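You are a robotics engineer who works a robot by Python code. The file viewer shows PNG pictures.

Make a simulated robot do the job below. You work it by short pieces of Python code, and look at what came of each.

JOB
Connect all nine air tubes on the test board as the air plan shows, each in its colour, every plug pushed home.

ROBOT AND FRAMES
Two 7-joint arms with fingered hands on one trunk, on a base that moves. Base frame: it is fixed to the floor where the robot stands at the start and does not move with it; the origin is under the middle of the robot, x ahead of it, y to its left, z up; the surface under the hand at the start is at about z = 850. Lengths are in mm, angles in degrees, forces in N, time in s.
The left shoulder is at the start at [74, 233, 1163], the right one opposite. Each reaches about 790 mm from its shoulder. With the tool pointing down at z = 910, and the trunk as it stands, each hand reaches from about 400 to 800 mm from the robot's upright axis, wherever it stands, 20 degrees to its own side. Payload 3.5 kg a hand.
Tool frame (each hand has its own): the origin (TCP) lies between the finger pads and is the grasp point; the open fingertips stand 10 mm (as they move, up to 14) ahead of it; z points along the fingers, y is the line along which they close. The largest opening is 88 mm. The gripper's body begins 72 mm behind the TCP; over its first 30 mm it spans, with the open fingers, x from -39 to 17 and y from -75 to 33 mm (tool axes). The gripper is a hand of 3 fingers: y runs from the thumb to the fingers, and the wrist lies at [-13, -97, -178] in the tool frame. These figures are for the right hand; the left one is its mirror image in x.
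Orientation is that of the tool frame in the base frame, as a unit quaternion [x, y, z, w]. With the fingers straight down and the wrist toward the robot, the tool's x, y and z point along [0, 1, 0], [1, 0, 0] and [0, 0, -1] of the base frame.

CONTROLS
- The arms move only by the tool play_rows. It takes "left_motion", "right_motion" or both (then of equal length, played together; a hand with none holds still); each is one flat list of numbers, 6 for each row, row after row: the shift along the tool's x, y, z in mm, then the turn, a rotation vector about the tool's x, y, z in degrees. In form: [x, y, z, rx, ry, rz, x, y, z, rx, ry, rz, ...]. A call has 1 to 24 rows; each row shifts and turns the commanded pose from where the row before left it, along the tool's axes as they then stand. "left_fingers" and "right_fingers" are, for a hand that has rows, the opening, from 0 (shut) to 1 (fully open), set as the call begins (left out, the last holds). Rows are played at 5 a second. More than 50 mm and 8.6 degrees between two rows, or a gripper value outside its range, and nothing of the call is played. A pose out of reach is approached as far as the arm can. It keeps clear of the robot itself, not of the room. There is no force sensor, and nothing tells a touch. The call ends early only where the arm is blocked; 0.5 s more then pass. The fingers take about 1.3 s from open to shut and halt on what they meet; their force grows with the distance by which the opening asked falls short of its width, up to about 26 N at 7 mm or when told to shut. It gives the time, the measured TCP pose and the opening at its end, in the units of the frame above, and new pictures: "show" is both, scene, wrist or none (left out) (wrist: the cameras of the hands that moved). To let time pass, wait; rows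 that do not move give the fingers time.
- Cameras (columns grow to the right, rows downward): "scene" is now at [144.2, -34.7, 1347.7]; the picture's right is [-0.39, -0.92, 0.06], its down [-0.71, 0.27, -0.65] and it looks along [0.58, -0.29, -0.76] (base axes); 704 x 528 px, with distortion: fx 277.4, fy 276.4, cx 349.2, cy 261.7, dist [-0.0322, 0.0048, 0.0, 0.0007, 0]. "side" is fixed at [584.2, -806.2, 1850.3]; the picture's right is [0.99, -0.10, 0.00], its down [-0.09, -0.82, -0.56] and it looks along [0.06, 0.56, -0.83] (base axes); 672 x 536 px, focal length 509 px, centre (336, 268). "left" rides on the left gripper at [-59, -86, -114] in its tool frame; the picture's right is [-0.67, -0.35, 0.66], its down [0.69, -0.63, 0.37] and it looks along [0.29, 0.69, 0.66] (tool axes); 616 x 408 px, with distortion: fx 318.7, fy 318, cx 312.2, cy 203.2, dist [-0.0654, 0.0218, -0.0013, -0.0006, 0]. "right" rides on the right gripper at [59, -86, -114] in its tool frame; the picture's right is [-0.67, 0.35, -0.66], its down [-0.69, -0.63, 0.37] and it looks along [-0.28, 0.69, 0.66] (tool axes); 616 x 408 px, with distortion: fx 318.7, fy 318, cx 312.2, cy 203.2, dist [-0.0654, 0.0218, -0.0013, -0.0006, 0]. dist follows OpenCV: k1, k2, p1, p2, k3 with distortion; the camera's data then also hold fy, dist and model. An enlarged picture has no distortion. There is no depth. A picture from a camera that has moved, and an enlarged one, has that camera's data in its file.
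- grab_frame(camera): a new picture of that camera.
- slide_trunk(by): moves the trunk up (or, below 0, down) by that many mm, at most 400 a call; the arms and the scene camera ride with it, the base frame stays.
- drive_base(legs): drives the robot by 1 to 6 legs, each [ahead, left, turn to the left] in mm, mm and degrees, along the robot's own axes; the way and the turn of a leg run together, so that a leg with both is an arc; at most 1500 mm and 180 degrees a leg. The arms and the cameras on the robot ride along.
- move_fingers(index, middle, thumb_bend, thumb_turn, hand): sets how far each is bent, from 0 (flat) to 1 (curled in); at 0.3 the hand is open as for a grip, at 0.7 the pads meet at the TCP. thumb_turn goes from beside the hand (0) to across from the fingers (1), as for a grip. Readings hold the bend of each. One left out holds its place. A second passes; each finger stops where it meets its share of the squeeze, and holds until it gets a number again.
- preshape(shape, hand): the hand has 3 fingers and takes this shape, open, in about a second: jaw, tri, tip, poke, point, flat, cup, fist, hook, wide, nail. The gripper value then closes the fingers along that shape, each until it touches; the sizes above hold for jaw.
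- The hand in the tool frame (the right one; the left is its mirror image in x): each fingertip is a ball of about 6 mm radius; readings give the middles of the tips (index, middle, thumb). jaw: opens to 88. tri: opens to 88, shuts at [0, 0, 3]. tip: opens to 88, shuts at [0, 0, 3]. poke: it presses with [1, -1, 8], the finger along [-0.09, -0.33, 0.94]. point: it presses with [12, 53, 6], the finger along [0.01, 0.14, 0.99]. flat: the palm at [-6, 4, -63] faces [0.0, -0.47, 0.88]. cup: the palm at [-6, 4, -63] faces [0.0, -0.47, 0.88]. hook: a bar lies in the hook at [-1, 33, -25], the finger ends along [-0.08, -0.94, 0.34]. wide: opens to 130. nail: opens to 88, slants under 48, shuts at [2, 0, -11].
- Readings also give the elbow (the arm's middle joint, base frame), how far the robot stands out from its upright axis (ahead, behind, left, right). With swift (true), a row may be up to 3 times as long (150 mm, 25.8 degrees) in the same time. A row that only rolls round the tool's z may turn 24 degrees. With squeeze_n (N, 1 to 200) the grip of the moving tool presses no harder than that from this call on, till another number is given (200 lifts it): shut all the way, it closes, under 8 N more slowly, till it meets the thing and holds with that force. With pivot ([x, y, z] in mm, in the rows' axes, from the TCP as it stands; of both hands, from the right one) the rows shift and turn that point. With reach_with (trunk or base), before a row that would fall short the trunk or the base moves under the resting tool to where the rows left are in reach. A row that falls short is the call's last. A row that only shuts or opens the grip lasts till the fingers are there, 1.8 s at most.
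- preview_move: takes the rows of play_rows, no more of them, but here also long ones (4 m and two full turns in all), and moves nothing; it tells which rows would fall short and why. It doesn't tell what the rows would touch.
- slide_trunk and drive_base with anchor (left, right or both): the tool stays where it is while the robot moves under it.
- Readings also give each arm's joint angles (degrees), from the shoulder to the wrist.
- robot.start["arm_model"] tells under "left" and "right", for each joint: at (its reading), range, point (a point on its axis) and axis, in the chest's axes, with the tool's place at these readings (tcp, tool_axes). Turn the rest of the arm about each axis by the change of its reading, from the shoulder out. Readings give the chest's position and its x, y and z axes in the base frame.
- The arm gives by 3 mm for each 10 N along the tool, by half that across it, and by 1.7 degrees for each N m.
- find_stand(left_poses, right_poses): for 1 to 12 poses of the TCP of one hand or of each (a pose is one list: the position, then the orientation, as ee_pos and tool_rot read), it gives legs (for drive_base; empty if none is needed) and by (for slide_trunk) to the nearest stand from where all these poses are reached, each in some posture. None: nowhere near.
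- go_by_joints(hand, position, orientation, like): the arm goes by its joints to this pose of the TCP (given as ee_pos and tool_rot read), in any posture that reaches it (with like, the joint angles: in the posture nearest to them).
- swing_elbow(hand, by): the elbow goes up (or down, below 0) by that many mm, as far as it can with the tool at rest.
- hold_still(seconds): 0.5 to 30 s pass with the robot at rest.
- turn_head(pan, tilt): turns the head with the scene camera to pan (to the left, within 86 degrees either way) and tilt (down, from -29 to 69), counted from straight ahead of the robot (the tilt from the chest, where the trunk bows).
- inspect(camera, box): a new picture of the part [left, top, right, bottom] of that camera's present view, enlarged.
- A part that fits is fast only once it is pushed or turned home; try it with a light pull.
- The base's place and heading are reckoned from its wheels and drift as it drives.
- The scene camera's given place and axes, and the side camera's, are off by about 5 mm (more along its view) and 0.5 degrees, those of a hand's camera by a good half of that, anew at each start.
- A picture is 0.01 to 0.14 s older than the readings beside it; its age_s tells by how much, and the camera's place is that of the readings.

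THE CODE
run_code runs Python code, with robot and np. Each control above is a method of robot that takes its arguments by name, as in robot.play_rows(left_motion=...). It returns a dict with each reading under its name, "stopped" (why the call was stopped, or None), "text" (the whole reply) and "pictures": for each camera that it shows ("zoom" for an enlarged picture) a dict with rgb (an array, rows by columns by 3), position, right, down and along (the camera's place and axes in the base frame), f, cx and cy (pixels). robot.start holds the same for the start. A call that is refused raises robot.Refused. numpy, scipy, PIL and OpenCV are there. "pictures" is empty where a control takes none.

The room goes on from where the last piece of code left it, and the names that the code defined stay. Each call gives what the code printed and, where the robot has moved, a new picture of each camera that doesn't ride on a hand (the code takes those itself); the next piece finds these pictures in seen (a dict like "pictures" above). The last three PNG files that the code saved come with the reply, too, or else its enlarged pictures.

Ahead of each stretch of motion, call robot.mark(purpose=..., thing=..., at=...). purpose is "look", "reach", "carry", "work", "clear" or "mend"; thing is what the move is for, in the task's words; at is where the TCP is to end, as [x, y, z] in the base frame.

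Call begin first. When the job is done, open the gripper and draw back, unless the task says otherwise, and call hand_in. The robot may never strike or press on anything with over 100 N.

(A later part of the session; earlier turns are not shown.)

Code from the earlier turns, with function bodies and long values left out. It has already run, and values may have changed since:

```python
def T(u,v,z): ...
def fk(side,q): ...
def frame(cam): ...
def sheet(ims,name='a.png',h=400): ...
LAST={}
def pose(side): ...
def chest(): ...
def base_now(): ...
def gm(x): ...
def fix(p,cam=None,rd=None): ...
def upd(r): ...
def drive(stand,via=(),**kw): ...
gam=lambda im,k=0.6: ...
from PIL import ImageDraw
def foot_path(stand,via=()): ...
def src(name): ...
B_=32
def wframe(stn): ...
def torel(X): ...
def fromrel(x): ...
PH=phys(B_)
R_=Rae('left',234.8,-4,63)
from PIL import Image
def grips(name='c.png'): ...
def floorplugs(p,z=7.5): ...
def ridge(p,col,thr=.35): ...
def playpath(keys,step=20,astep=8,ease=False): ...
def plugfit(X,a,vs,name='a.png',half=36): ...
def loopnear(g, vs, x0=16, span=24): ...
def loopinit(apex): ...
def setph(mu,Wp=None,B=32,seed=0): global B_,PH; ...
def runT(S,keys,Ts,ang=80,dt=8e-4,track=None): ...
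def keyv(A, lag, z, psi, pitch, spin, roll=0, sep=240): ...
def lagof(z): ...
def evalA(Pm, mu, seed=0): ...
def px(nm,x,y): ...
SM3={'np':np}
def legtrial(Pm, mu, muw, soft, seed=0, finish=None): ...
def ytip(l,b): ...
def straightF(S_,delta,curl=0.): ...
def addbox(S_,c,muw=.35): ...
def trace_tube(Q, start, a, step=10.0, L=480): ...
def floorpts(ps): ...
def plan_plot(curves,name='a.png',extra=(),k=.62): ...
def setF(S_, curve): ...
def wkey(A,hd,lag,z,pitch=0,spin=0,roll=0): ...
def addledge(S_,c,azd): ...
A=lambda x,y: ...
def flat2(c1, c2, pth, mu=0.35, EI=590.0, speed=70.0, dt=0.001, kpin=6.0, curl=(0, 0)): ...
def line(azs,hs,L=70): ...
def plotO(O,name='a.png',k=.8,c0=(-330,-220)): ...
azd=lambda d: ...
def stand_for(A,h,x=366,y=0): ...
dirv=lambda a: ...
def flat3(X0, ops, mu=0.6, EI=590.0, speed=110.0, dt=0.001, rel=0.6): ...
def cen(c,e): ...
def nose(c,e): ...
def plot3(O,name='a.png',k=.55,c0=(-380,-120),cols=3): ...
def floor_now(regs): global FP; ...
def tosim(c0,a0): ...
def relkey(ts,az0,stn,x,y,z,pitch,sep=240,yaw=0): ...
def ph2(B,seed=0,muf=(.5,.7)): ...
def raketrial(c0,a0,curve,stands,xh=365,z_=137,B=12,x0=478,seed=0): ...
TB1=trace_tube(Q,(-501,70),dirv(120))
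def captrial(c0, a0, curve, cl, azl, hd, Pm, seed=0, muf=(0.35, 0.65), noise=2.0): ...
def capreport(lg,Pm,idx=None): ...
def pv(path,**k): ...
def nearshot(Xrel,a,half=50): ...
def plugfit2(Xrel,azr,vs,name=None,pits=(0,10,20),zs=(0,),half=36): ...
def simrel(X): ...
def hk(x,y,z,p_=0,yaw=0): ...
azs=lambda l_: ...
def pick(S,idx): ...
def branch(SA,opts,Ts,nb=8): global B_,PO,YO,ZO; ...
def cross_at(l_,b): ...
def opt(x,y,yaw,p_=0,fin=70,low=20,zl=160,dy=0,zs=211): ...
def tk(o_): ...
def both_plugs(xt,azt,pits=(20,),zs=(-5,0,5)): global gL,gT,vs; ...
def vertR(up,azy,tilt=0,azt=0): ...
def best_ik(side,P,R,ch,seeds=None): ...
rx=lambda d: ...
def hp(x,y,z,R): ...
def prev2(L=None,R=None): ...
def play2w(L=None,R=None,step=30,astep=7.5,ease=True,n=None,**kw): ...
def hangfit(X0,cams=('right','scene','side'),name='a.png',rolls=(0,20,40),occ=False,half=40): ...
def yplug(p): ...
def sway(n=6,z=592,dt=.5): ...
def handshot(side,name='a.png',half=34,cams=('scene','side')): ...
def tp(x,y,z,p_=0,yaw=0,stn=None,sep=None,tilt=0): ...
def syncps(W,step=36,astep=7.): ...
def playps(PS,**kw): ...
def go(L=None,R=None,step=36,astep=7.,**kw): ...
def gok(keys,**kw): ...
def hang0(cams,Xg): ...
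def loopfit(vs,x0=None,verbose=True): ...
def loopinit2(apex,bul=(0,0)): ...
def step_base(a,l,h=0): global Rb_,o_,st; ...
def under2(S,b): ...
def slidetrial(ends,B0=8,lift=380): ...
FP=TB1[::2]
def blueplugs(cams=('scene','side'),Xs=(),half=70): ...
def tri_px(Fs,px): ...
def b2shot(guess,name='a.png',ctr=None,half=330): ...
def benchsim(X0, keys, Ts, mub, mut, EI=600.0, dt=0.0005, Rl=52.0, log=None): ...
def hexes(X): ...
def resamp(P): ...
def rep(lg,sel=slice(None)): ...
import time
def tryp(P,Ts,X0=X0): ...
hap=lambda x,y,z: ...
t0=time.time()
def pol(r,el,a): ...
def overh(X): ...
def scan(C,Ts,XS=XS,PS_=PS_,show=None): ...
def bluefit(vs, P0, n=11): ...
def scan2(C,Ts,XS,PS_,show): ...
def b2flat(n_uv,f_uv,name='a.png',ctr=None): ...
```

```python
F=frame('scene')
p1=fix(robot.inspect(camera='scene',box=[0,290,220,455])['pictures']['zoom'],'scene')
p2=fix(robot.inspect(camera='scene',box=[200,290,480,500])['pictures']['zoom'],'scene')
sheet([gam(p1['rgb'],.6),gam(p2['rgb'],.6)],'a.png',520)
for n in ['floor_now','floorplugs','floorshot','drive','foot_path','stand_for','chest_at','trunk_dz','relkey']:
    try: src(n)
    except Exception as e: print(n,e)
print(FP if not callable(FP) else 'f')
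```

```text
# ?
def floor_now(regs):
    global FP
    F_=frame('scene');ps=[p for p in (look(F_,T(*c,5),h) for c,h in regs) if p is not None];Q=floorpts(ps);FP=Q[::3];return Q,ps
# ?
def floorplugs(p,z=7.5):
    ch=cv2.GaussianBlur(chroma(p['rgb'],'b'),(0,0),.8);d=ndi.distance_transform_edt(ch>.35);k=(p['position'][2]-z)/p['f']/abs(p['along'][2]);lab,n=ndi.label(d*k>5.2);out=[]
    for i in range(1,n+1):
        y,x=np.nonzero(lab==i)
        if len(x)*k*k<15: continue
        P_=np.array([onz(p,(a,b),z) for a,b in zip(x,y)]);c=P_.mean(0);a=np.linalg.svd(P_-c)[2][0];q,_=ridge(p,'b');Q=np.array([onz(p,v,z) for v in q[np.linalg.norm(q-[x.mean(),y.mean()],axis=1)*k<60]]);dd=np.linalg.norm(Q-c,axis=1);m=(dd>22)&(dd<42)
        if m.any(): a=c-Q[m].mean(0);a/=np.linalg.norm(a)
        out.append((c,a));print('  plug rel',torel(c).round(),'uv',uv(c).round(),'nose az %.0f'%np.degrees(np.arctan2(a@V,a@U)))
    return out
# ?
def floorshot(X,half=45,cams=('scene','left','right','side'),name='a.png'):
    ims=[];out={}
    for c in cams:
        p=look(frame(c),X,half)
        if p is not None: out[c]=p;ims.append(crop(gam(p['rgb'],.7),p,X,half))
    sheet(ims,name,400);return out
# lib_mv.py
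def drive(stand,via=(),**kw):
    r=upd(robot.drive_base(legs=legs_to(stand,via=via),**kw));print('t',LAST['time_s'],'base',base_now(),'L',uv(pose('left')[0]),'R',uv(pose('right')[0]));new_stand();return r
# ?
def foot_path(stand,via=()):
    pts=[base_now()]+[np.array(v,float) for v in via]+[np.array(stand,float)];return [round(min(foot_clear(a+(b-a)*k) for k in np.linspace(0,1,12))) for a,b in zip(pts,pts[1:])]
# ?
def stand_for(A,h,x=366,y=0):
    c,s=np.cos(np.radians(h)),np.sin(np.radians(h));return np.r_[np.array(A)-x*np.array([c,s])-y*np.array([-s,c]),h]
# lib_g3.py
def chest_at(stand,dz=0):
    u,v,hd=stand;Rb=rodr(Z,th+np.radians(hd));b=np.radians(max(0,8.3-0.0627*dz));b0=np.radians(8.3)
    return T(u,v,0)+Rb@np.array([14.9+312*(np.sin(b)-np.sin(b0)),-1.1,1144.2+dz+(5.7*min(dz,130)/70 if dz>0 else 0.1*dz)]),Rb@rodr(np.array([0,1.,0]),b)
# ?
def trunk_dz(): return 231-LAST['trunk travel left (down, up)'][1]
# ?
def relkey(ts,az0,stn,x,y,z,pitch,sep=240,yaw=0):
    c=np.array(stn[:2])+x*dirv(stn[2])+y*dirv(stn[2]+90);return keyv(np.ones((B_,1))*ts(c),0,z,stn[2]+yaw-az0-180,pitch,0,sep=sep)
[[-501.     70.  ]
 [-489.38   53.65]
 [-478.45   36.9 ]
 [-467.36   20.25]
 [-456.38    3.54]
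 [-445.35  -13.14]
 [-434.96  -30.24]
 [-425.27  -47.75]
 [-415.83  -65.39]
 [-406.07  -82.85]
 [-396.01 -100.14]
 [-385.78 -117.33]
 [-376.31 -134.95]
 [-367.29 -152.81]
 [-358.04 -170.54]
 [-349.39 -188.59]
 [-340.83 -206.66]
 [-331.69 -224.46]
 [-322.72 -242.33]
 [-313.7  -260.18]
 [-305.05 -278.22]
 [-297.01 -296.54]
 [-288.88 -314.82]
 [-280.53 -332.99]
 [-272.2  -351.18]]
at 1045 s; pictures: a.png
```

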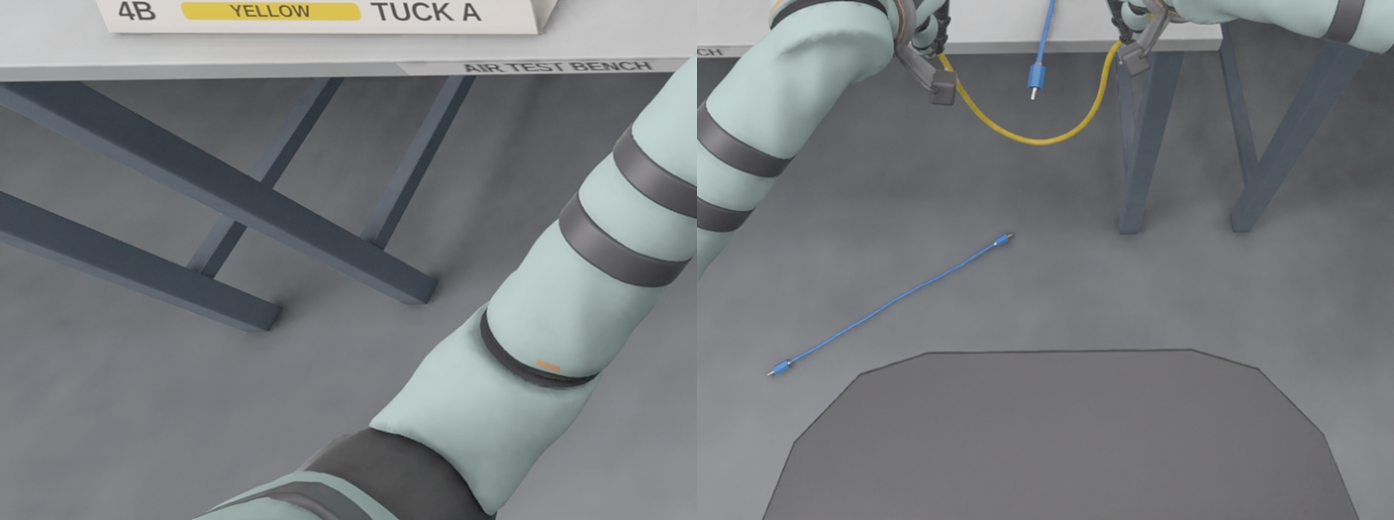

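```python
Q,ps=floor_now([((-300,-320),170),((-470,20),170),((-380,-150),200)])
pl=[floorplugs(p) for p in ps[:2]]
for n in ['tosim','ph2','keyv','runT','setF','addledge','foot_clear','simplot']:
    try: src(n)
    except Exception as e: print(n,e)
print(B_, type(TB1), np.shape(TB1))
```

```text
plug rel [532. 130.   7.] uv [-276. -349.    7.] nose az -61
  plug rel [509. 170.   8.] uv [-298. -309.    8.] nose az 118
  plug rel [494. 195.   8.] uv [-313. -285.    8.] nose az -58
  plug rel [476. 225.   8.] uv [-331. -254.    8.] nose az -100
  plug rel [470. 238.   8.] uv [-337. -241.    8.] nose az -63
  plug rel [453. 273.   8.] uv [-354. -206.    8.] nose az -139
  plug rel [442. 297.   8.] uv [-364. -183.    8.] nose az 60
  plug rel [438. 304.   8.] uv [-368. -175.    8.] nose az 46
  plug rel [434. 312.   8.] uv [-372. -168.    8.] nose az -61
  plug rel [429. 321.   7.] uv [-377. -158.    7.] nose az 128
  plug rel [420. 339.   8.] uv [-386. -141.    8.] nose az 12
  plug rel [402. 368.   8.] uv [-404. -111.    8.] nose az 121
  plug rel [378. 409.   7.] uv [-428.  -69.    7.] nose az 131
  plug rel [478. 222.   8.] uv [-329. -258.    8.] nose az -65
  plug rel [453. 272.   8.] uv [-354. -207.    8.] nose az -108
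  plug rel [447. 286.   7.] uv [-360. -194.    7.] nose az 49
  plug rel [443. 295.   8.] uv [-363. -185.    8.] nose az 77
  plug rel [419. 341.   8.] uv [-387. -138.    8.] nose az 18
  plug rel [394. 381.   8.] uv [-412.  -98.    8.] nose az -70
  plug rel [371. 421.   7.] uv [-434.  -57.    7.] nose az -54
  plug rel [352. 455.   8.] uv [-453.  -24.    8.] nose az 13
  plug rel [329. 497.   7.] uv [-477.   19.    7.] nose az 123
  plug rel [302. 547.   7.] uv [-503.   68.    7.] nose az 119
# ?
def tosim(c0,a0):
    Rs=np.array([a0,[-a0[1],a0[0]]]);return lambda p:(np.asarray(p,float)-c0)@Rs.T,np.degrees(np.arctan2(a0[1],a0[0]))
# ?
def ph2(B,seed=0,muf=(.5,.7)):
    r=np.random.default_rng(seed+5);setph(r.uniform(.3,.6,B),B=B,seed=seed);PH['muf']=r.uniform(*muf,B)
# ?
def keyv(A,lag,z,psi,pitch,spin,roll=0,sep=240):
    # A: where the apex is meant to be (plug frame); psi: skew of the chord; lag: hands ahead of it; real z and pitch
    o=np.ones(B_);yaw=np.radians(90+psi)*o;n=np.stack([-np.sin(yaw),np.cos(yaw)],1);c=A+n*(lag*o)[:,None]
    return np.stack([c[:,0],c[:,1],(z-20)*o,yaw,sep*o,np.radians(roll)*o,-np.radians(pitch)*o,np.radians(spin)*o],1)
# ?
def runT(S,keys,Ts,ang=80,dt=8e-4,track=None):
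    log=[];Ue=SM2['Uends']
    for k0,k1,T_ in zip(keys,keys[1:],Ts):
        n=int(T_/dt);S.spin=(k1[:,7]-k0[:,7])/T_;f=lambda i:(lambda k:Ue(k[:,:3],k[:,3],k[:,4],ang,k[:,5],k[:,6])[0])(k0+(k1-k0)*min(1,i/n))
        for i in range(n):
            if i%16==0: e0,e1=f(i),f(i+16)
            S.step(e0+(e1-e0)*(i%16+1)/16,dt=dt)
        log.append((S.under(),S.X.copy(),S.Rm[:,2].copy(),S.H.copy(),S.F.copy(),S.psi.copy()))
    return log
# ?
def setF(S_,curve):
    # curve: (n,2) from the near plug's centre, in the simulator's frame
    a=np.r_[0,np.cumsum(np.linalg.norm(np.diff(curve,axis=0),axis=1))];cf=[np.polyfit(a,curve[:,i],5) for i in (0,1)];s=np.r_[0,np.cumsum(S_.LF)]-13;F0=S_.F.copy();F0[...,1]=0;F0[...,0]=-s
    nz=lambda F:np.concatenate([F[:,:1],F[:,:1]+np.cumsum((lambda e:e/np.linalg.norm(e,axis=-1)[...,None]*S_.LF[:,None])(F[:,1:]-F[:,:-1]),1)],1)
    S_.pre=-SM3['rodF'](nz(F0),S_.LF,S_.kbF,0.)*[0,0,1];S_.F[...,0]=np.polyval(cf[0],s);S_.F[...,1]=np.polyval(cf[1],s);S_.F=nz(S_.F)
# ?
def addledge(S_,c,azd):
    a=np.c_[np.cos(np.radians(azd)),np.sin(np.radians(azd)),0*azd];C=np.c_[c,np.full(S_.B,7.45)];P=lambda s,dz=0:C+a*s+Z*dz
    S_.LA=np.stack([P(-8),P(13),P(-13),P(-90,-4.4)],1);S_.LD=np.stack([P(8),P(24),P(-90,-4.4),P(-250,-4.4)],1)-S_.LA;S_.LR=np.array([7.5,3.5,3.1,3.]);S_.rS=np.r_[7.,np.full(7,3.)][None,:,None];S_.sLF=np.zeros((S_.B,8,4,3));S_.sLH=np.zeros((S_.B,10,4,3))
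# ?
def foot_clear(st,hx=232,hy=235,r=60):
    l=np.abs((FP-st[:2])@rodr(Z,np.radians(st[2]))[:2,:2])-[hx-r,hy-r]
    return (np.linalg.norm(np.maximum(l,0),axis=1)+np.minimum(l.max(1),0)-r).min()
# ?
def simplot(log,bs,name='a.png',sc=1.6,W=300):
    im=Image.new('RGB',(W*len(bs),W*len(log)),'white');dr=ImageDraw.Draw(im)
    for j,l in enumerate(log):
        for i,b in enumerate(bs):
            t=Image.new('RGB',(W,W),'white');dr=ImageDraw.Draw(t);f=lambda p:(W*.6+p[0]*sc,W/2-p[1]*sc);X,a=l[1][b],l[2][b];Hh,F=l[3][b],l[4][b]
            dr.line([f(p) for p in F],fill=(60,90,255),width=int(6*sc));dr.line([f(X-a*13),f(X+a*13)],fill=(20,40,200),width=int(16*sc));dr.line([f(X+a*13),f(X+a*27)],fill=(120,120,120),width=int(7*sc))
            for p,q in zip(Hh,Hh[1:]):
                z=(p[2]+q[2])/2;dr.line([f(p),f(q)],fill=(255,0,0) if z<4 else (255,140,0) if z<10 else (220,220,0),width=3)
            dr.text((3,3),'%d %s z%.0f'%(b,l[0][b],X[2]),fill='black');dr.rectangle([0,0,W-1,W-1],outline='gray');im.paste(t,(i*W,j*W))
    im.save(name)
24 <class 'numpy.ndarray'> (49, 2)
at 1045 s; pictures: 3699_zoom.png, 3700_zoom.png, 3701_zoom.png
```

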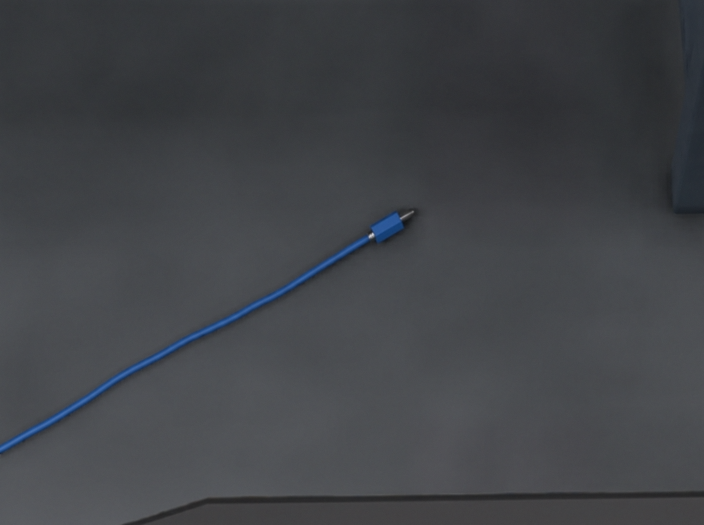

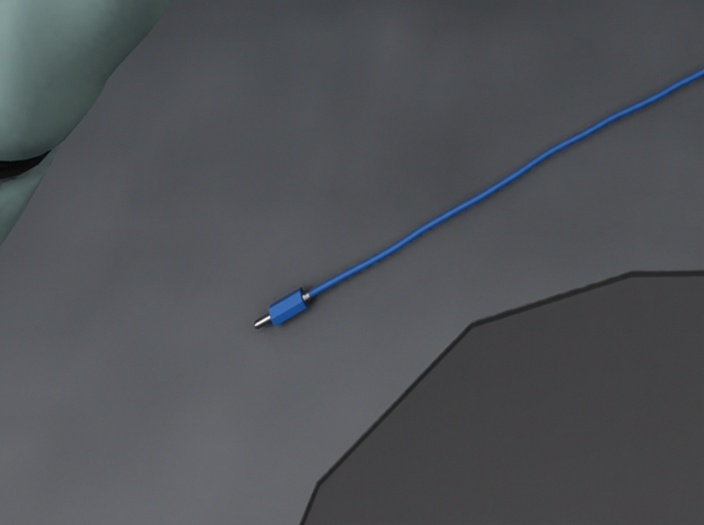

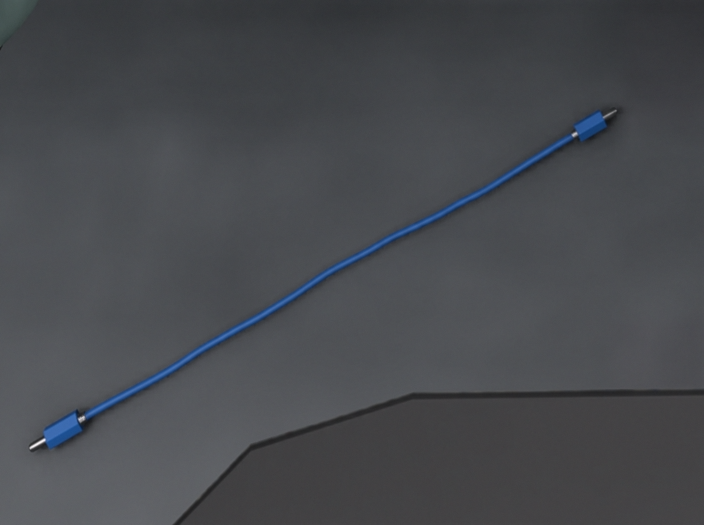

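```python
Q,ps=floor_now([((-300,-320),170),((-470,20),170),((-380,-150),200)])
cB1=np.array([-276.,-349.]);aB1=dirv(-61);TB1=trace_tube(Q,cB1,aB1);print(TB1[::8].round().tolist())
def rake2(c0,a0,curve,SS,xh=365,z_=137,x0=478,seed=0,muf=(.85,1.1),rel=True,Tl=.9):
    # SS: (B,K,3) stands
    SS=np.array(SS,float);B=len(SS);ts,az0=tosim(np.array(c0,float),a0);ph2(B,seed,muf);Rs=np.array([a0,[-a0[1],a0[0]]])
    def rk(S,x,z,p): return keyv(ts(S[:,:2]+x*dirv(S[:,2])),0,z,S[:,2]-az0-180,p,0)
    keys=[rk(SS[:,0],x0,195,12),rk(SS[:,0],x0-38,170,12),rk(SS[:,0],xh,z_,14)];Ts=[.5,.6]
    for k in range(1,SS.shape[1]): keys.append(rk(SS[:,k],xh,z_,14));Ts.append(Tl)
    if rel: keys+=[rk(SS[:,-1],xh+70,200,14),rk(SS[:,-1],xh+90,260,14)];Ts+=[.6,.6]
    S_=SM3['newU'](keys[0],80,**{**PH,'win':(7,17)});setF(S_,ts(curve));lg=runT(S_,keys,Ts)
    W=lambda p:p[...,:2]@Rs+c0
    return [dict(c=W(l[1]),az=(azd(l[2][:,:2])+az0+180)%360-180,H=W(l[3]),Hz=l[3][...,2],F=W(l[4])) for l in lg]
print(np.shape(dirv(np.array([1.,2]))))
C=[];SS=[]
for h0 in (0,20):
  for y in (0,25,50):
    for rep_ in range(2):
        s0=stand_for(cB1,h0,412,-y);s1=np.r_[stand_for(np.array([-390,-400]),(h0+40)/2,450,-y)];s2=stand_for(np.array([-520,-450]),40,450,-y*.5)
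        SS.append([s0,s1,s2]);C.append((h0,y))
t0=time.time();R_=rake2(cB1,aB1,TB1,SS);print(time.time()-t0,R_[0]['F'].shape)
for b,c in enumerate(C): print(c,*['| %s az%d'%(r['c'][b].round().astype(int).tolist(),r['az'][b]) for r in R_[1:]],'end',R_[-1]['F'][b,-1].round())
```

```text
[[-276.0, -349.0], [-315.0, -279.0], [-352.0, -208.0], [-387.0, -136.0], [-428.0, -68.0], [-467.0, 2.0], [-504.0, 73.0]]
(2, 2)
Traceback (most recent call last):
  File "code589", line 20, in <module>
    t0=time.time();R_=rake2(cB1,aB1,TB1,SS);print(time.time()-t0,R_[0]['F'].shape)
                      ~~~~~^^^^^^^^^^^^^^^^
  File "code589", line 7, in rake2
    keys=[rk(SS[:,0],x0,195,12),rk(SS[:,0],x0-38,170,12),rk(SS[:,0],xh,z_,14)];Ts=[.5,.6]
          ~~^^^^^^^^^^^^^^^^^^^
  File "code589", line 6, in rk
    def rk(S,x,z,p): return keyv(ts(S[:,:2]+x*dirv(S[:,2])),0,z,S[:,2]-az0-180,p,0)
                                    ~~~~~~~^~~~~~~~~~~~~~~
ValueError: operands could not be broadcast together with shapes (12,2) (2,12)
at 1045 s; pictures: 3703_zoom.png, 3704_zoom.png, 3705_zoom.png
```

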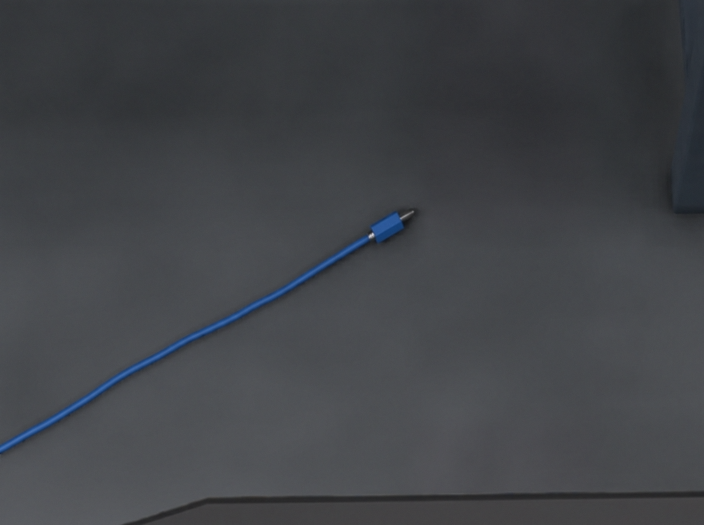

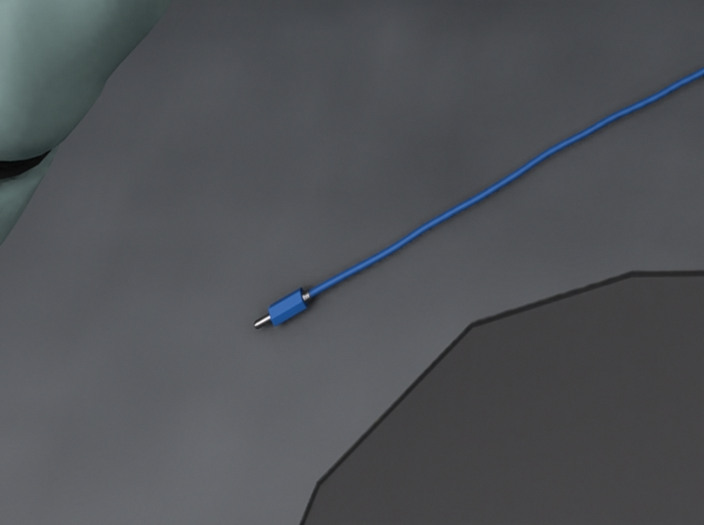

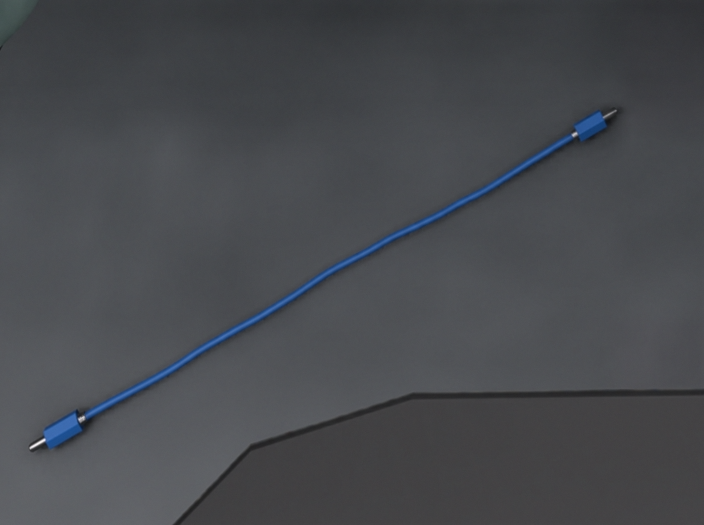

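```python
dv_=lambda h:np.stack([np.cos(np.radians(h)),np.sin(np.radians(h))],-1)
def rake2(c0,a0,curve,SS,xh=365,z_=137,x0=478,seed=0,muf=(.85,1.1),rel=True,Tl=.9):
    SS=np.array(SS,float);B=len(SS);ts,az0=tosim(np.array(c0,float),a0);ph2(B,seed,muf);Rs=np.array([a0,[-a0[1],a0[0]]])
    def rk(S,x,z,p): return keyv(ts(S[:,:2]+x*dv_(S[:,2])),0,z,S[:,2]-az0-180,p,0)
    keys=[rk(SS[:,0],x0,195,12),rk(SS[:,0],x0-38,170,12),rk(SS[:,0],xh,z_,14)];Ts=[.5,.6]
    for k in range(1,SS.shape[1]): keys.append(rk(SS[:,k],xh,z_,14));Ts.append(Tl)
    if rel: keys+=[rk(SS[:,-1],xh+70,200,14),rk(SS[:,-1],xh+90,260,14)];Ts+=[.6,.6]
    S_=SM3['newU'](keys[0],80,**{**PH,'win':(7,17)});setF(S_,ts(curve));lg=runT(S_,keys,Ts)
    W=lambda p:p[...,:2]@Rs+c0
    return [dict(c=W(l[1]),az=(np.degrees(np.arctan2(l[2][:,1],l[2][:,0]))+az0+180)%360-180,H=W(l[3]),Hz=l[3][...,2],F=W(l[4])) for l in lg]
t0=time.time();R_=rake2(cB1,aB1,TB1,SS);print(time.time()-t0,R_[0]['F'].shape)
for b,c in enumerate(C): print(c,*['| %s az%d'%(r['c'][b].round().astype(int).tolist(),r['az'][b]) for r in R_[1:]],'end',R_[-1]['F'][b,-1].round())
def rplot(R_,bs,ks,name='a.png',ctr=(-420,-250),sc=.5,W=330):
    im=Image.new('RGB',(W*len(ks),W*len(bs)),'white')
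    for j,b in enumerate(bs):
        for i,k in enumerate(ks):
            t=Image.new('RGB',(W,W),'white');dr=ImageDraw.Draw(t);f=lambda p:(W/2-(p[1]-ctr[1])*sc,W/2-(p[0]-ctr[0])*sc);r=R_[k];a=dv_(r['az'][b])
            dr.line([f(p) for p in r['F'][b]],fill=(60,90,255),width=3);dr.line([f(r['c'][b]-a*13),f(r['c'][b]+a*13)],fill=(20,40,200),width=8)
            for p,q,z in zip(r['H'][b],r['H'][b][1:],r['Hz'][b]): dr.line([f(p),f(q)],fill=(255,0,0) if z<5 else (255,140,0) if z<14 else (220,220,0),width=2)
            dr.rectangle([f((-243,-620)),f((-279,-652))],fill='gray');dr.text((3,3),'%d/%d'%(b,k),fill='black');dr.rectangle([0,0,W-1,W-1],outline='gray');im.paste(t,(i*W,j*W))
    im.save(name)
rplot(R_,(0,4,8),(1,2,3,5),ctr=(-420,-300))
```

```text
12.122538566589355 (12, 25, 2)
(0, 0) | [-275, -348] az-58 | [-391, -385] az-90 | [-534, -433] az-98 | [-538, -438] az-99 | [-538, -438] az-99 end [-490.   50.]
(0, 0) | [-274, -348] az-58 | [-391, -383] az-92 | [-530, -428] az-102 | [-529, -433] az-100 | [-529, -433] az-100 end [-492.   55.]
(0, 25) | [-275, -348] az-59 | [-389, -380] az-96 | [-523, -432] az-101 | [-520, -437] az-99 | [-520, -437] az-99 end [-489.   51.]
(0, 25) | [-275, -348] az-58 | [-389, -378] az-98 | [-524, -429] az-103 | [-523, -435] az-101 | [-523, -435] az-101 end [-490.   52.]
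(0, 50) | [-275, -348] az-58 | [-275, -349] az-60 | [-275, -349] az-60 | [-275, -349] az-60 | [-275, -349] az-60 end [-509.   83.]
(0, 50) | [-274, -348] az-58 | [-274, -348] az-60 | [-274, -348] az-60 | [-274, -348] az-60 | [-274, -348] az-60 end [-508.   83.]
(20, 0) | [-274, -348] az-58 | [-389, -387] az-88 | [-523, -433] az-100 | [-521, -437] az-98 | [-521, -437] az-98 end [-492.   52.]
(20, 0) | [-274, -348] az-58 | [-390, -387] az-88 | [-525, -434] az-102 | [-523, -438] az-99 | [-523, -438] az-99 end [-491.   50.]
(20, 25) | [-274, -348] az-58 | [-387, -384] az-91 | [-517, -435] az-99 | [-515, -439] az-97 | [-515, -439] az-97 end [-491.   50.]
(20, 25) | [-274, -348] az-58 | [-387, -387] az-88 | [-515, -441] az-98 | [-513, -445] az-95 | [-513, -445] az-96 end [-491.   44.]
(20, 50) | [-274, -348] az-58 | [-275, -349] az-58 | [-275, -349] az-58 | [-275, -349] az-58 | [-275, -349] az-58 end [-508.   83.]
(20, 50) | [-275, -349] az-60 | [-276, -349] az-59 | [-276, -349] az-59 | [-276, -349] az-59 | [-276, -349] az-59 end [-509.   83.]
at 1045 s; pictures: a.png
```

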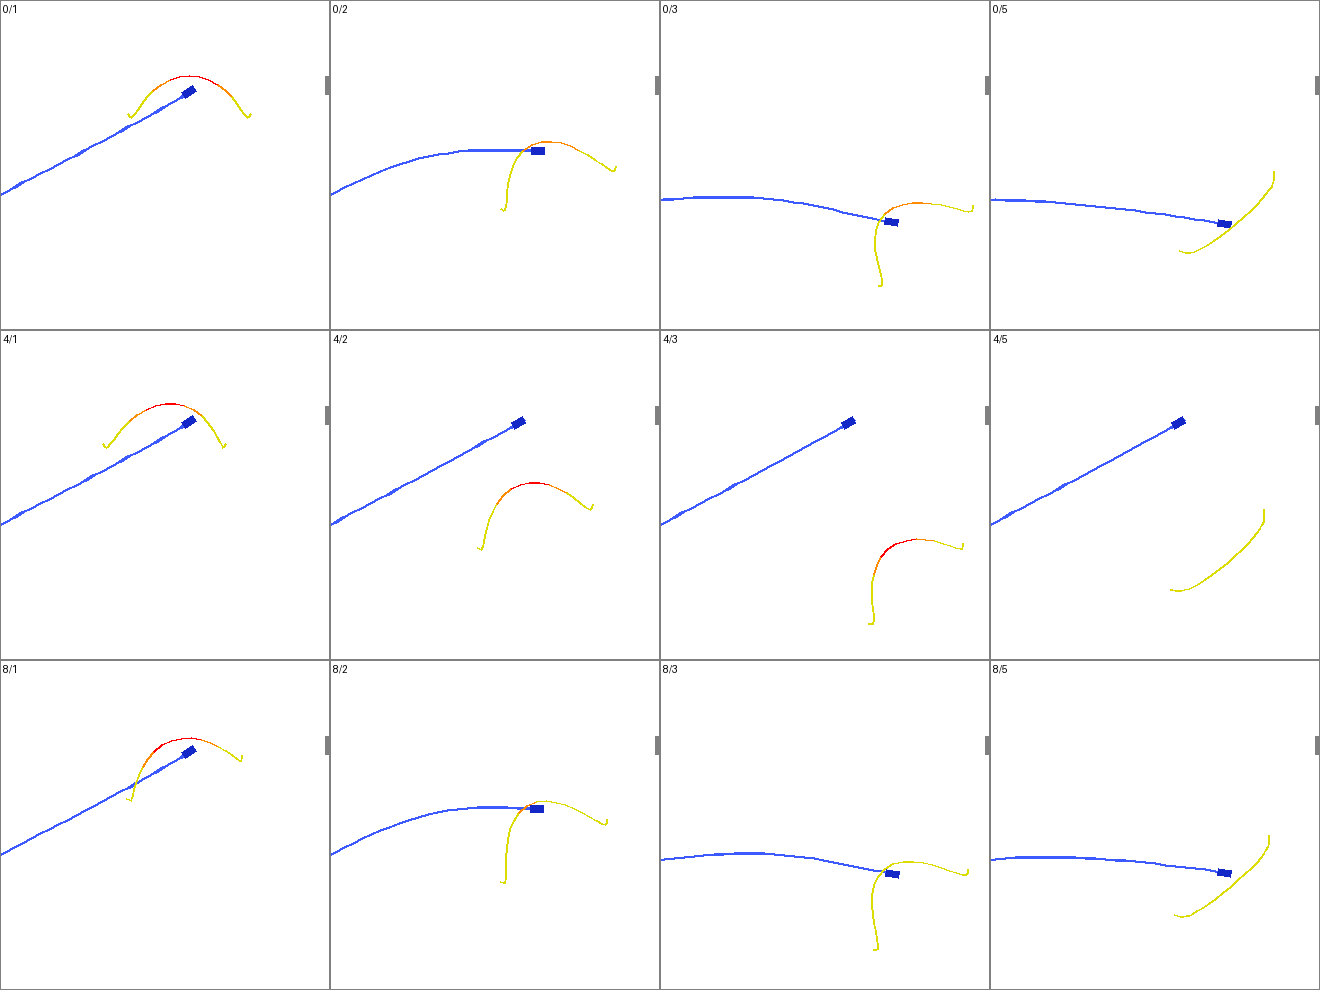

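```python
C=[];SS=[]
for mid,hm in (((-410,-440),25),((-390,-500),32),((-370,-540),38)):
  for y in (0,20):
    for rep_ in range(2):
        s0=stand_for(cB1,10,412,-y);SS.append([s0,stand_for((cB1+np.array(mid))/2+[-25,10],(10+hm)/2,450,-y),stand_for(np.array(mid),hm,450,-y),stand_for(np.array([-560,-540]),30,450,-y)]);C.append((mid,y))
R_=rake2(cB1,aB1,TB1,SS,Tl=.8)
for b,c in enumerate(C): print(c,*['| %s az%d'%(r['c'][b].round().astype(int).tolist(),r['az'][b]) for r in R_[2:]],'end',R_[-1]['F'][b,-1].round())
rplot(R_,(0,4,8),(2,3,4,6),ctr=(-450,-350))
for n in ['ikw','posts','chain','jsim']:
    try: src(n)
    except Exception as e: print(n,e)
```

```text
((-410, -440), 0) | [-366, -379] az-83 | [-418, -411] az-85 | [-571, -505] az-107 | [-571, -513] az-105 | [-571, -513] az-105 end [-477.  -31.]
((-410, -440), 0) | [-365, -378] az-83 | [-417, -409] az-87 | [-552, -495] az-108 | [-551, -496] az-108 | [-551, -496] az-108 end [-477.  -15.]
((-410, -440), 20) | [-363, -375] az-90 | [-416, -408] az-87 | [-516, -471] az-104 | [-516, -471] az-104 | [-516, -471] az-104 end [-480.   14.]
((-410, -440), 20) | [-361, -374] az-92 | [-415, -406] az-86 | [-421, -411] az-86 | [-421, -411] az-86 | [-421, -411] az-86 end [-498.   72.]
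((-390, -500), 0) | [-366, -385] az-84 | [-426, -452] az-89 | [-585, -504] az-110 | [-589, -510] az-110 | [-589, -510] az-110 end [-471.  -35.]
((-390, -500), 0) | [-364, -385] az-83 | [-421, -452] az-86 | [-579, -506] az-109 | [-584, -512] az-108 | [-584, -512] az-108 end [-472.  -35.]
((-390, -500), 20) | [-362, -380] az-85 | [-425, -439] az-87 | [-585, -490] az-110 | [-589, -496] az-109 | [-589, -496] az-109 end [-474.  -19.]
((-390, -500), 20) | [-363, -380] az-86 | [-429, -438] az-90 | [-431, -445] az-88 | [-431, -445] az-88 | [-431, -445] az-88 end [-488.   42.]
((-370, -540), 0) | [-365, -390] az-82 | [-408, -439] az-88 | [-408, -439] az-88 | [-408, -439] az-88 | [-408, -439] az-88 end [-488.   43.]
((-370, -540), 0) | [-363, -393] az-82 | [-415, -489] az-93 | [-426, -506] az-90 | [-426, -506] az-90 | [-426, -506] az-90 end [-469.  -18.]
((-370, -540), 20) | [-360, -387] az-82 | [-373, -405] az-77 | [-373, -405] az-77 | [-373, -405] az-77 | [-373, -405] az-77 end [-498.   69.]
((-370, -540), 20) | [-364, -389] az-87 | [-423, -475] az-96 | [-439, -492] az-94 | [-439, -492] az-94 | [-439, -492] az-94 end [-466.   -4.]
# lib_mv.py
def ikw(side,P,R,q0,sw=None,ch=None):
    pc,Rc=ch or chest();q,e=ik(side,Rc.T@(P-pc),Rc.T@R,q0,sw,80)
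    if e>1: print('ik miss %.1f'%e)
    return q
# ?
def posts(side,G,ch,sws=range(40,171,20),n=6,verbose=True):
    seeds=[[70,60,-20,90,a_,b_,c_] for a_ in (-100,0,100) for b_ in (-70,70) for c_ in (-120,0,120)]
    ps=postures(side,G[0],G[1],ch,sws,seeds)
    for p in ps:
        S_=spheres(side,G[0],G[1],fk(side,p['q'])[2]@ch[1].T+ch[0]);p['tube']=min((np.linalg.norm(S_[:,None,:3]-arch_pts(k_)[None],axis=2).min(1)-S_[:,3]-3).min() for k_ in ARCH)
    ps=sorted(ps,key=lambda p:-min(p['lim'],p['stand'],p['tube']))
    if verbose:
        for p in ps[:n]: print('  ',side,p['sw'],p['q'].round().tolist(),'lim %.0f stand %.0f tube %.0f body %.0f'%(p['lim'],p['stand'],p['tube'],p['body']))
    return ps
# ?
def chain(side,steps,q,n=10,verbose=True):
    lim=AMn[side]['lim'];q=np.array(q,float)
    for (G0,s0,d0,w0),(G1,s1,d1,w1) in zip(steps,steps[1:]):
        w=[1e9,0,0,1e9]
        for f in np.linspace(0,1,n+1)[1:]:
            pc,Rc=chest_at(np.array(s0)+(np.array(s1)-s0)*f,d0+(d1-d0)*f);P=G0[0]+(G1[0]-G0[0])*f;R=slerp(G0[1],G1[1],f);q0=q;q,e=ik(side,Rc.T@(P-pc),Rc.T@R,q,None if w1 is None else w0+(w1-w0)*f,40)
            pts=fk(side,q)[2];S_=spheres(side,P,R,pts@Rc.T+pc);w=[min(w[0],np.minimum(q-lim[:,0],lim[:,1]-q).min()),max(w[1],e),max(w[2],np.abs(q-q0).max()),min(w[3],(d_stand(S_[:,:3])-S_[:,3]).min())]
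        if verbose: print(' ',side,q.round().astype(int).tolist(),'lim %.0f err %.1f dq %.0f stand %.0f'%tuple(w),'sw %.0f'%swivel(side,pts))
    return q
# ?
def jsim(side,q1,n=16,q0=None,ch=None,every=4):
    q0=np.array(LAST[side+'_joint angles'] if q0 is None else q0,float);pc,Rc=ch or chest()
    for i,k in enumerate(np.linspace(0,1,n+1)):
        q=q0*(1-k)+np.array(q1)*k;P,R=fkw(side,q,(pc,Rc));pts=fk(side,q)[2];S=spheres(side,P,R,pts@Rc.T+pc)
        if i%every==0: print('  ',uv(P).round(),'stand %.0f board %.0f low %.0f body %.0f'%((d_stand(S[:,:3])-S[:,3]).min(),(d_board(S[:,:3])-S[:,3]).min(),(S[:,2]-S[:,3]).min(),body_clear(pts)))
at 1045 s; pictures: a.png
```

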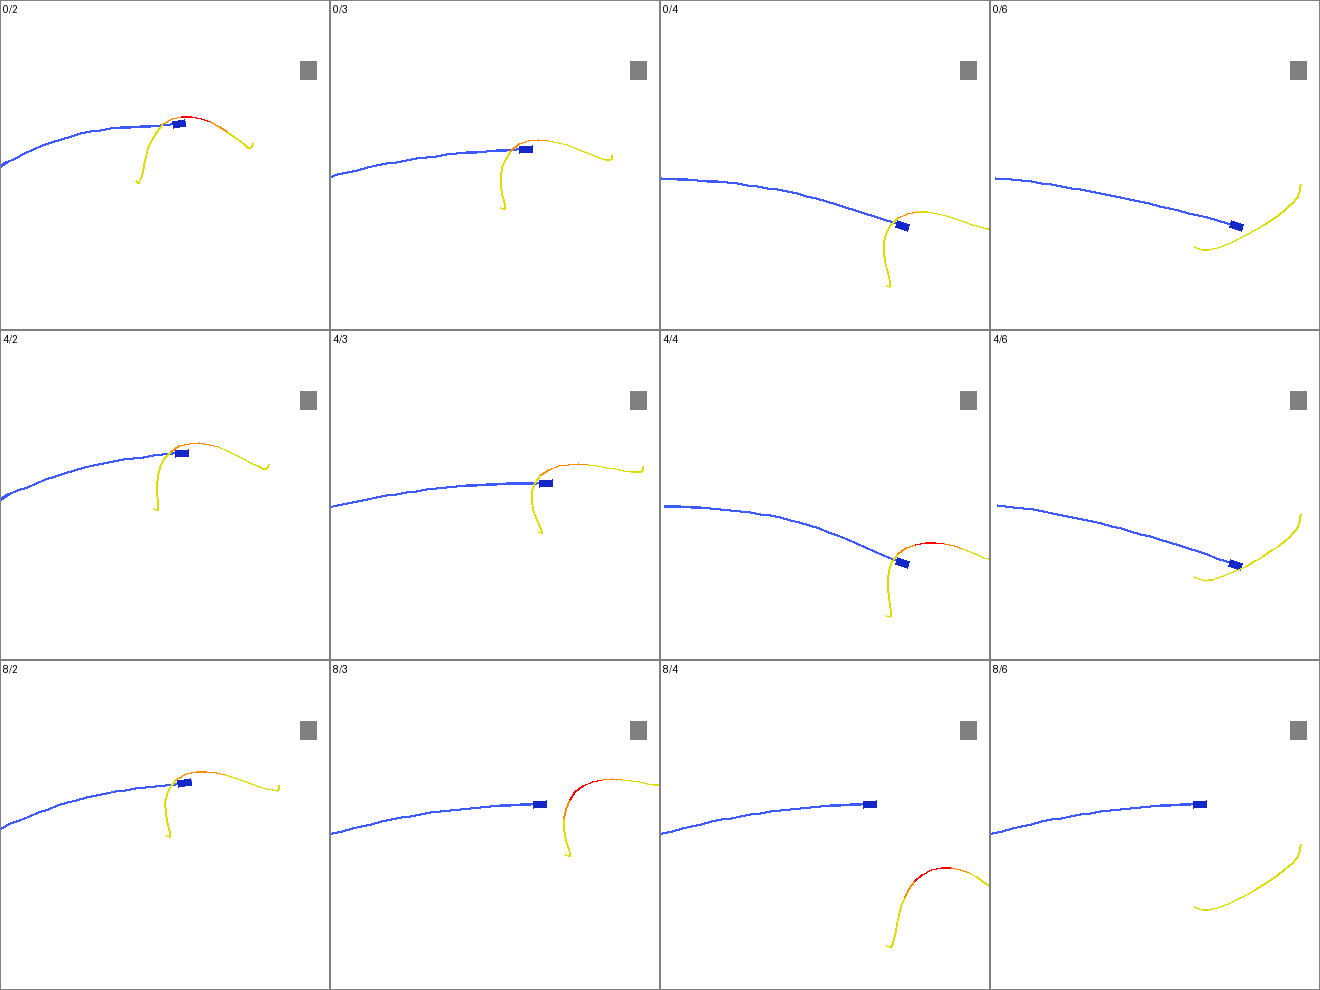

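```python
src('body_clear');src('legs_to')
print(LAST['trunk travel left (down, up)'], foot_path((-930,-465,10)))
robot.mark(purpose='mend',thing='blue air tube on the floor',at=[float(v) for v in T(-500,-290,230)])
drive((-930,-465,10));st=base_now();o_,Rb_=wframe(st)
r=upd(robot.slide_trunk(by=-400));print(r.get('stopped'),LAST['trunk travel left (down, up)'],torel(pose('left')[0]).round(),torel(pose('right')[0]).round())
print({k:v for k,v in LAST.items() if 'chest' in k or 'stands' in k or 'head' in k})
```

```text
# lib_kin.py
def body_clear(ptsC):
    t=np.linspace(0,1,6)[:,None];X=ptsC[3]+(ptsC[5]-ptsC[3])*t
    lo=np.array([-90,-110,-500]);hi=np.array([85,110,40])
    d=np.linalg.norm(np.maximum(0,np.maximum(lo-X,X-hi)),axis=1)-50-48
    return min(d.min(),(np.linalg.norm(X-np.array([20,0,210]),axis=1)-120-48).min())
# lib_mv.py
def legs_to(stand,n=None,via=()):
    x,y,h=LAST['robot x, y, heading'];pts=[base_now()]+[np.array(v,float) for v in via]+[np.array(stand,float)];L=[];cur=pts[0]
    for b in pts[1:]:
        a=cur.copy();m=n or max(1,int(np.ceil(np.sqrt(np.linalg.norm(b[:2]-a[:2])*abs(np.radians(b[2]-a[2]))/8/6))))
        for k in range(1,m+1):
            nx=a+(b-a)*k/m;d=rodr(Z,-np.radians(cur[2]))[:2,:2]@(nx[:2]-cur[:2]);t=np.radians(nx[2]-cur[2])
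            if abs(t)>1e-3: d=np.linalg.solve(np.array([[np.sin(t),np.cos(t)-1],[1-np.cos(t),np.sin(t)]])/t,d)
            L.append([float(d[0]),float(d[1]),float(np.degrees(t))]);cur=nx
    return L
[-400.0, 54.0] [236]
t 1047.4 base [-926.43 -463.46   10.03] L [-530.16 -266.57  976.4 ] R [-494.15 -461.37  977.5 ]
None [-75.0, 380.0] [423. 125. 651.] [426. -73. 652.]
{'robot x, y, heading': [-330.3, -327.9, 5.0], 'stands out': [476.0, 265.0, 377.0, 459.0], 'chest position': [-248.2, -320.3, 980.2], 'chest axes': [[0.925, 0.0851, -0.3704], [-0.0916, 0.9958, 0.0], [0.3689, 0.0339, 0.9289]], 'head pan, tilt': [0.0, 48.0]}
at 1052 s; pictures: scene, side
```

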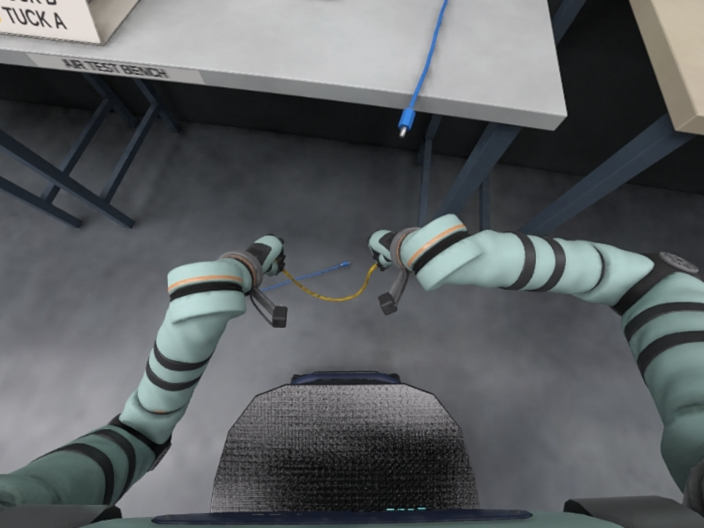

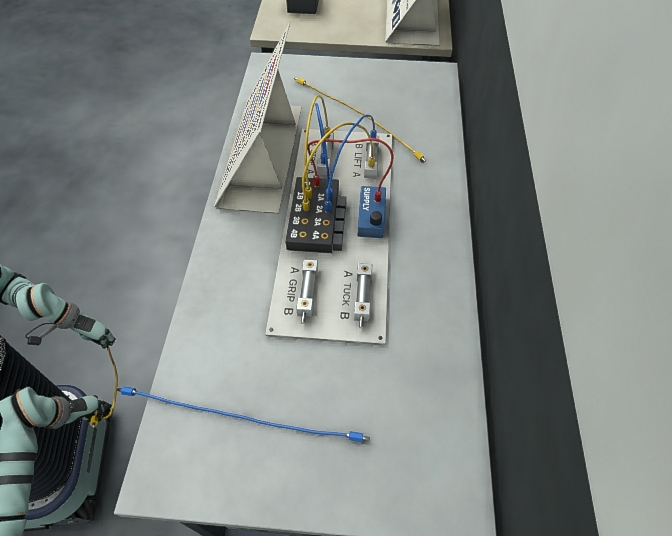

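```python
r=upd(robot.slide_trunk(by=-75));print(r.get('stopped'),LAST['trunk travel left (down, up)'],torel(pose('left')[0]).round(),torel(pose('right')[0]).round())
gok([tp(440,10,400,6),tp(470,0,215,12)],step=40)
print('chest',torel(LAST['chest position']).round(),np.round(LAST['chest axes'],2),LAST['stands out'])
pc,Rc=chest()
for s_ in ('left','right'): print(torel(fk(s_,np.array(LAST[s_+'_joint angles'],float))[2]@Rc.T+pc).round().astype(int).tolist())
print('chest front',[torel(pc+Rc@np.array(p,float)).round().tolist() for p in ([135,0,40],[135,0,-60],[135,0,-160])],'camera',torel(frame('scene')['position']).round())
```

```text
None [-41.0, 413.0] [423. 126. 619.] [425. -75. 618.]
NOT PLAYED right hand would fall short: row 2 (row 2: the arm is stretched; short by 12.0 mm and 0.0 degrees; no clear posture reaches the last pose from here; it does with the base 200.0 mm ahead and 0.0 to the left; with reach_with the robot looks for a place from which the rows are in reach)
chest [101.  -0. 938.] [[ 0.9   0.08 -0.43]
 [-0.09  1.    0.  ]
 [ 0.43  0.04  0.9 ]] [475.0, 265.0, 369.0, 459.0]
[[133, 173, 923], [140, 240, 920], [135, 262, 833], [147, 299, 624], [217, 248, 665], [326, 156, 798], [359, 149, 755]]
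[[135, -173, 923], [156, -237, 924], [211, -290, 877], [356, -392, 760], [377, -299, 767], [369, -110, 814], [392, -99, 766]]
chest front [[240.0, 0.0, 915.0], [196.0, 0.0, 825.0], [153.0, -0.0, 735.0]] camera [ 284.   -1. 1081.]
at 1053 s; pictures: scene, side
```

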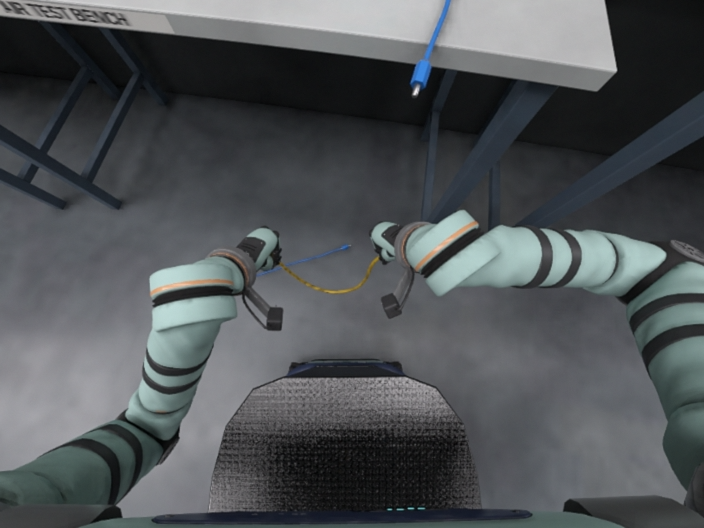

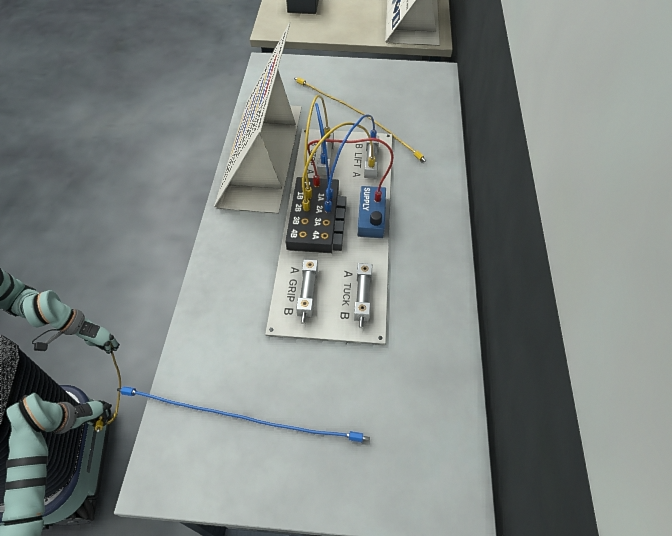

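```python
print(r['text'][:500])
r=upd(robot.slide_trunk(by=-150));print(r['text'][:400]);print(LAST['trunk travel left (down, up)'],torel(pose('left')[0]).round(),torel(pose('right')[0]).round(),torel(LAST['chest position']).round())
```

```text
time_s: 1053.3
left_ee_pos: [80.4, -165.9, 619.2]
left_tool_rot: [0.765, 0.644, 0.023, -0.006]
left_grip_width: 0.0
left_shape: tri
left_bend: [0.72, 0.68, 0.7, 1.0]
left_fingertips: [[-6.2, -3.1, 2.4], [4.9, 4.2, 6.0], [-1.3, -6.9, 3.9]]
left_joint angles: [21.3, 15.1, -23.2, 143.8, 37.8, -120.6, 58.1]
left_elbow: [-211.9, -17.7, 622.7]
left hand out of reach, approached as far as the arm can: row 1
right_ee_pos: [100.1, -365.5, 618.3]
right_tool_rot: [0.438, 0.894, -0.089, -0.01]
right_grip_wi
time_s: 1054.1
left_ee_pos: [80.8, -167.0, 612.6]
left_tool_rot: [0.765, 0.643, 0.021, -0.005]
left_grip_width: 0.0
left_shape: tri
left_bend: [0.72, 0.68, 0.7, 1.0]
left_fingertips: [[-6.2, -3.1, 2.4], [4.9, 4.2, 6.0], [-1.3, -6.9, 3.9]]
left_joint angles: [18.6, 6.7, -19.9, 144.3, 33.9, -120.1, 48.3]
left_elbow: [-228.7, -59.0, 611.8]
left hand out of reach, approached as far as the arm can: row
[-36.0, 419.0] [423. 124. 613.] [426. -75. 613.] [104.  -1. 930.]
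at 1054 s; pictures: scene, side
```

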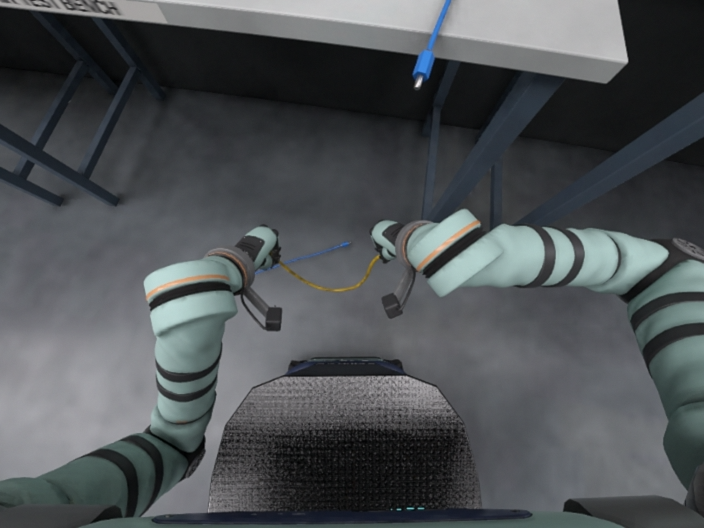

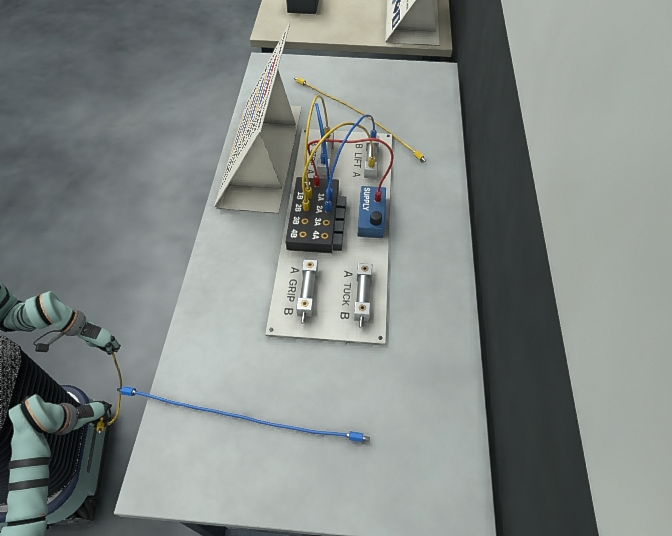

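```python
gok([tp(450,10,420,6),tp(470,0,265,12)],step=40)
r=upd(robot.slide_trunk(by=-50));print(LAST['trunk travel left (down, up)'],torel(pose('left')[0]).round(),torel(pose('right')[0]).round(),torel(LAST['chest position']).round())
pc,Rc=chest()
for s_ in ('left','right'): print(torel(fk(s_,np.array(LAST[s_+'_joint angles'],float))[2]@Rc.T+pc).round().astype(int).tolist())
print('chest front',[torel(pc+Rc@np.array(p,float)).round().tolist() for p in ([135,0,40],[135,0,-60],[135,0,-160])],'camera',torel(frame('scene')['position']).round())
for k in ((478,0,160,12),(440,0,152,12),(365,0,120,14)):
    G=tp(*k);print(k,prev2([G['left']],[G['right']])[:130])
```

```text
left 12 rows t 1057.0 tcp rel [472.  100.5 266.5] miss [ 1.3  0.8 -1.4] 0.4 deg grip 0.0 q [ 35  12 -34  62  14 -46  42] elbow [218. 268. 621.]
right 12 rows t 1057.0 tcp rel [471.4 -97.7 267.2] miss [ 0.2  2.  -0.6] 0.2 deg grip 0.2 q [ 56  24 -70  55  52 -41  34] elbow [ 320. -291.  663.]
[0.0, 455.0] [473. 101. 232.] [471. -99. 232.] [127.   1. 884.]
[[158, 174, 866], [168, 241, 863], [166, 245, 772], [189, 243, 561], [256, 211, 500], [420, 133, 429], [442, 127, 379]]
[[160, -172, 866], [175, -237, 863], [203, -263, 781], [282, -298, 587], [341, -258, 522], [464, -135, 435], [475, -124, 382]]
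chest front [[263.0, 1.0, 848.0], [212.0, 1.0, 763.0], [160.0, 1.0, 677.0]] camera [ 323.   -1. 1009.]
(478, 0, 160, 12) every row is in reach
(440, 0, 152, 12) every row is in reach
(365, 0, 120, 14) every row is in reach
at 1058 s; pictures: scene, side
```

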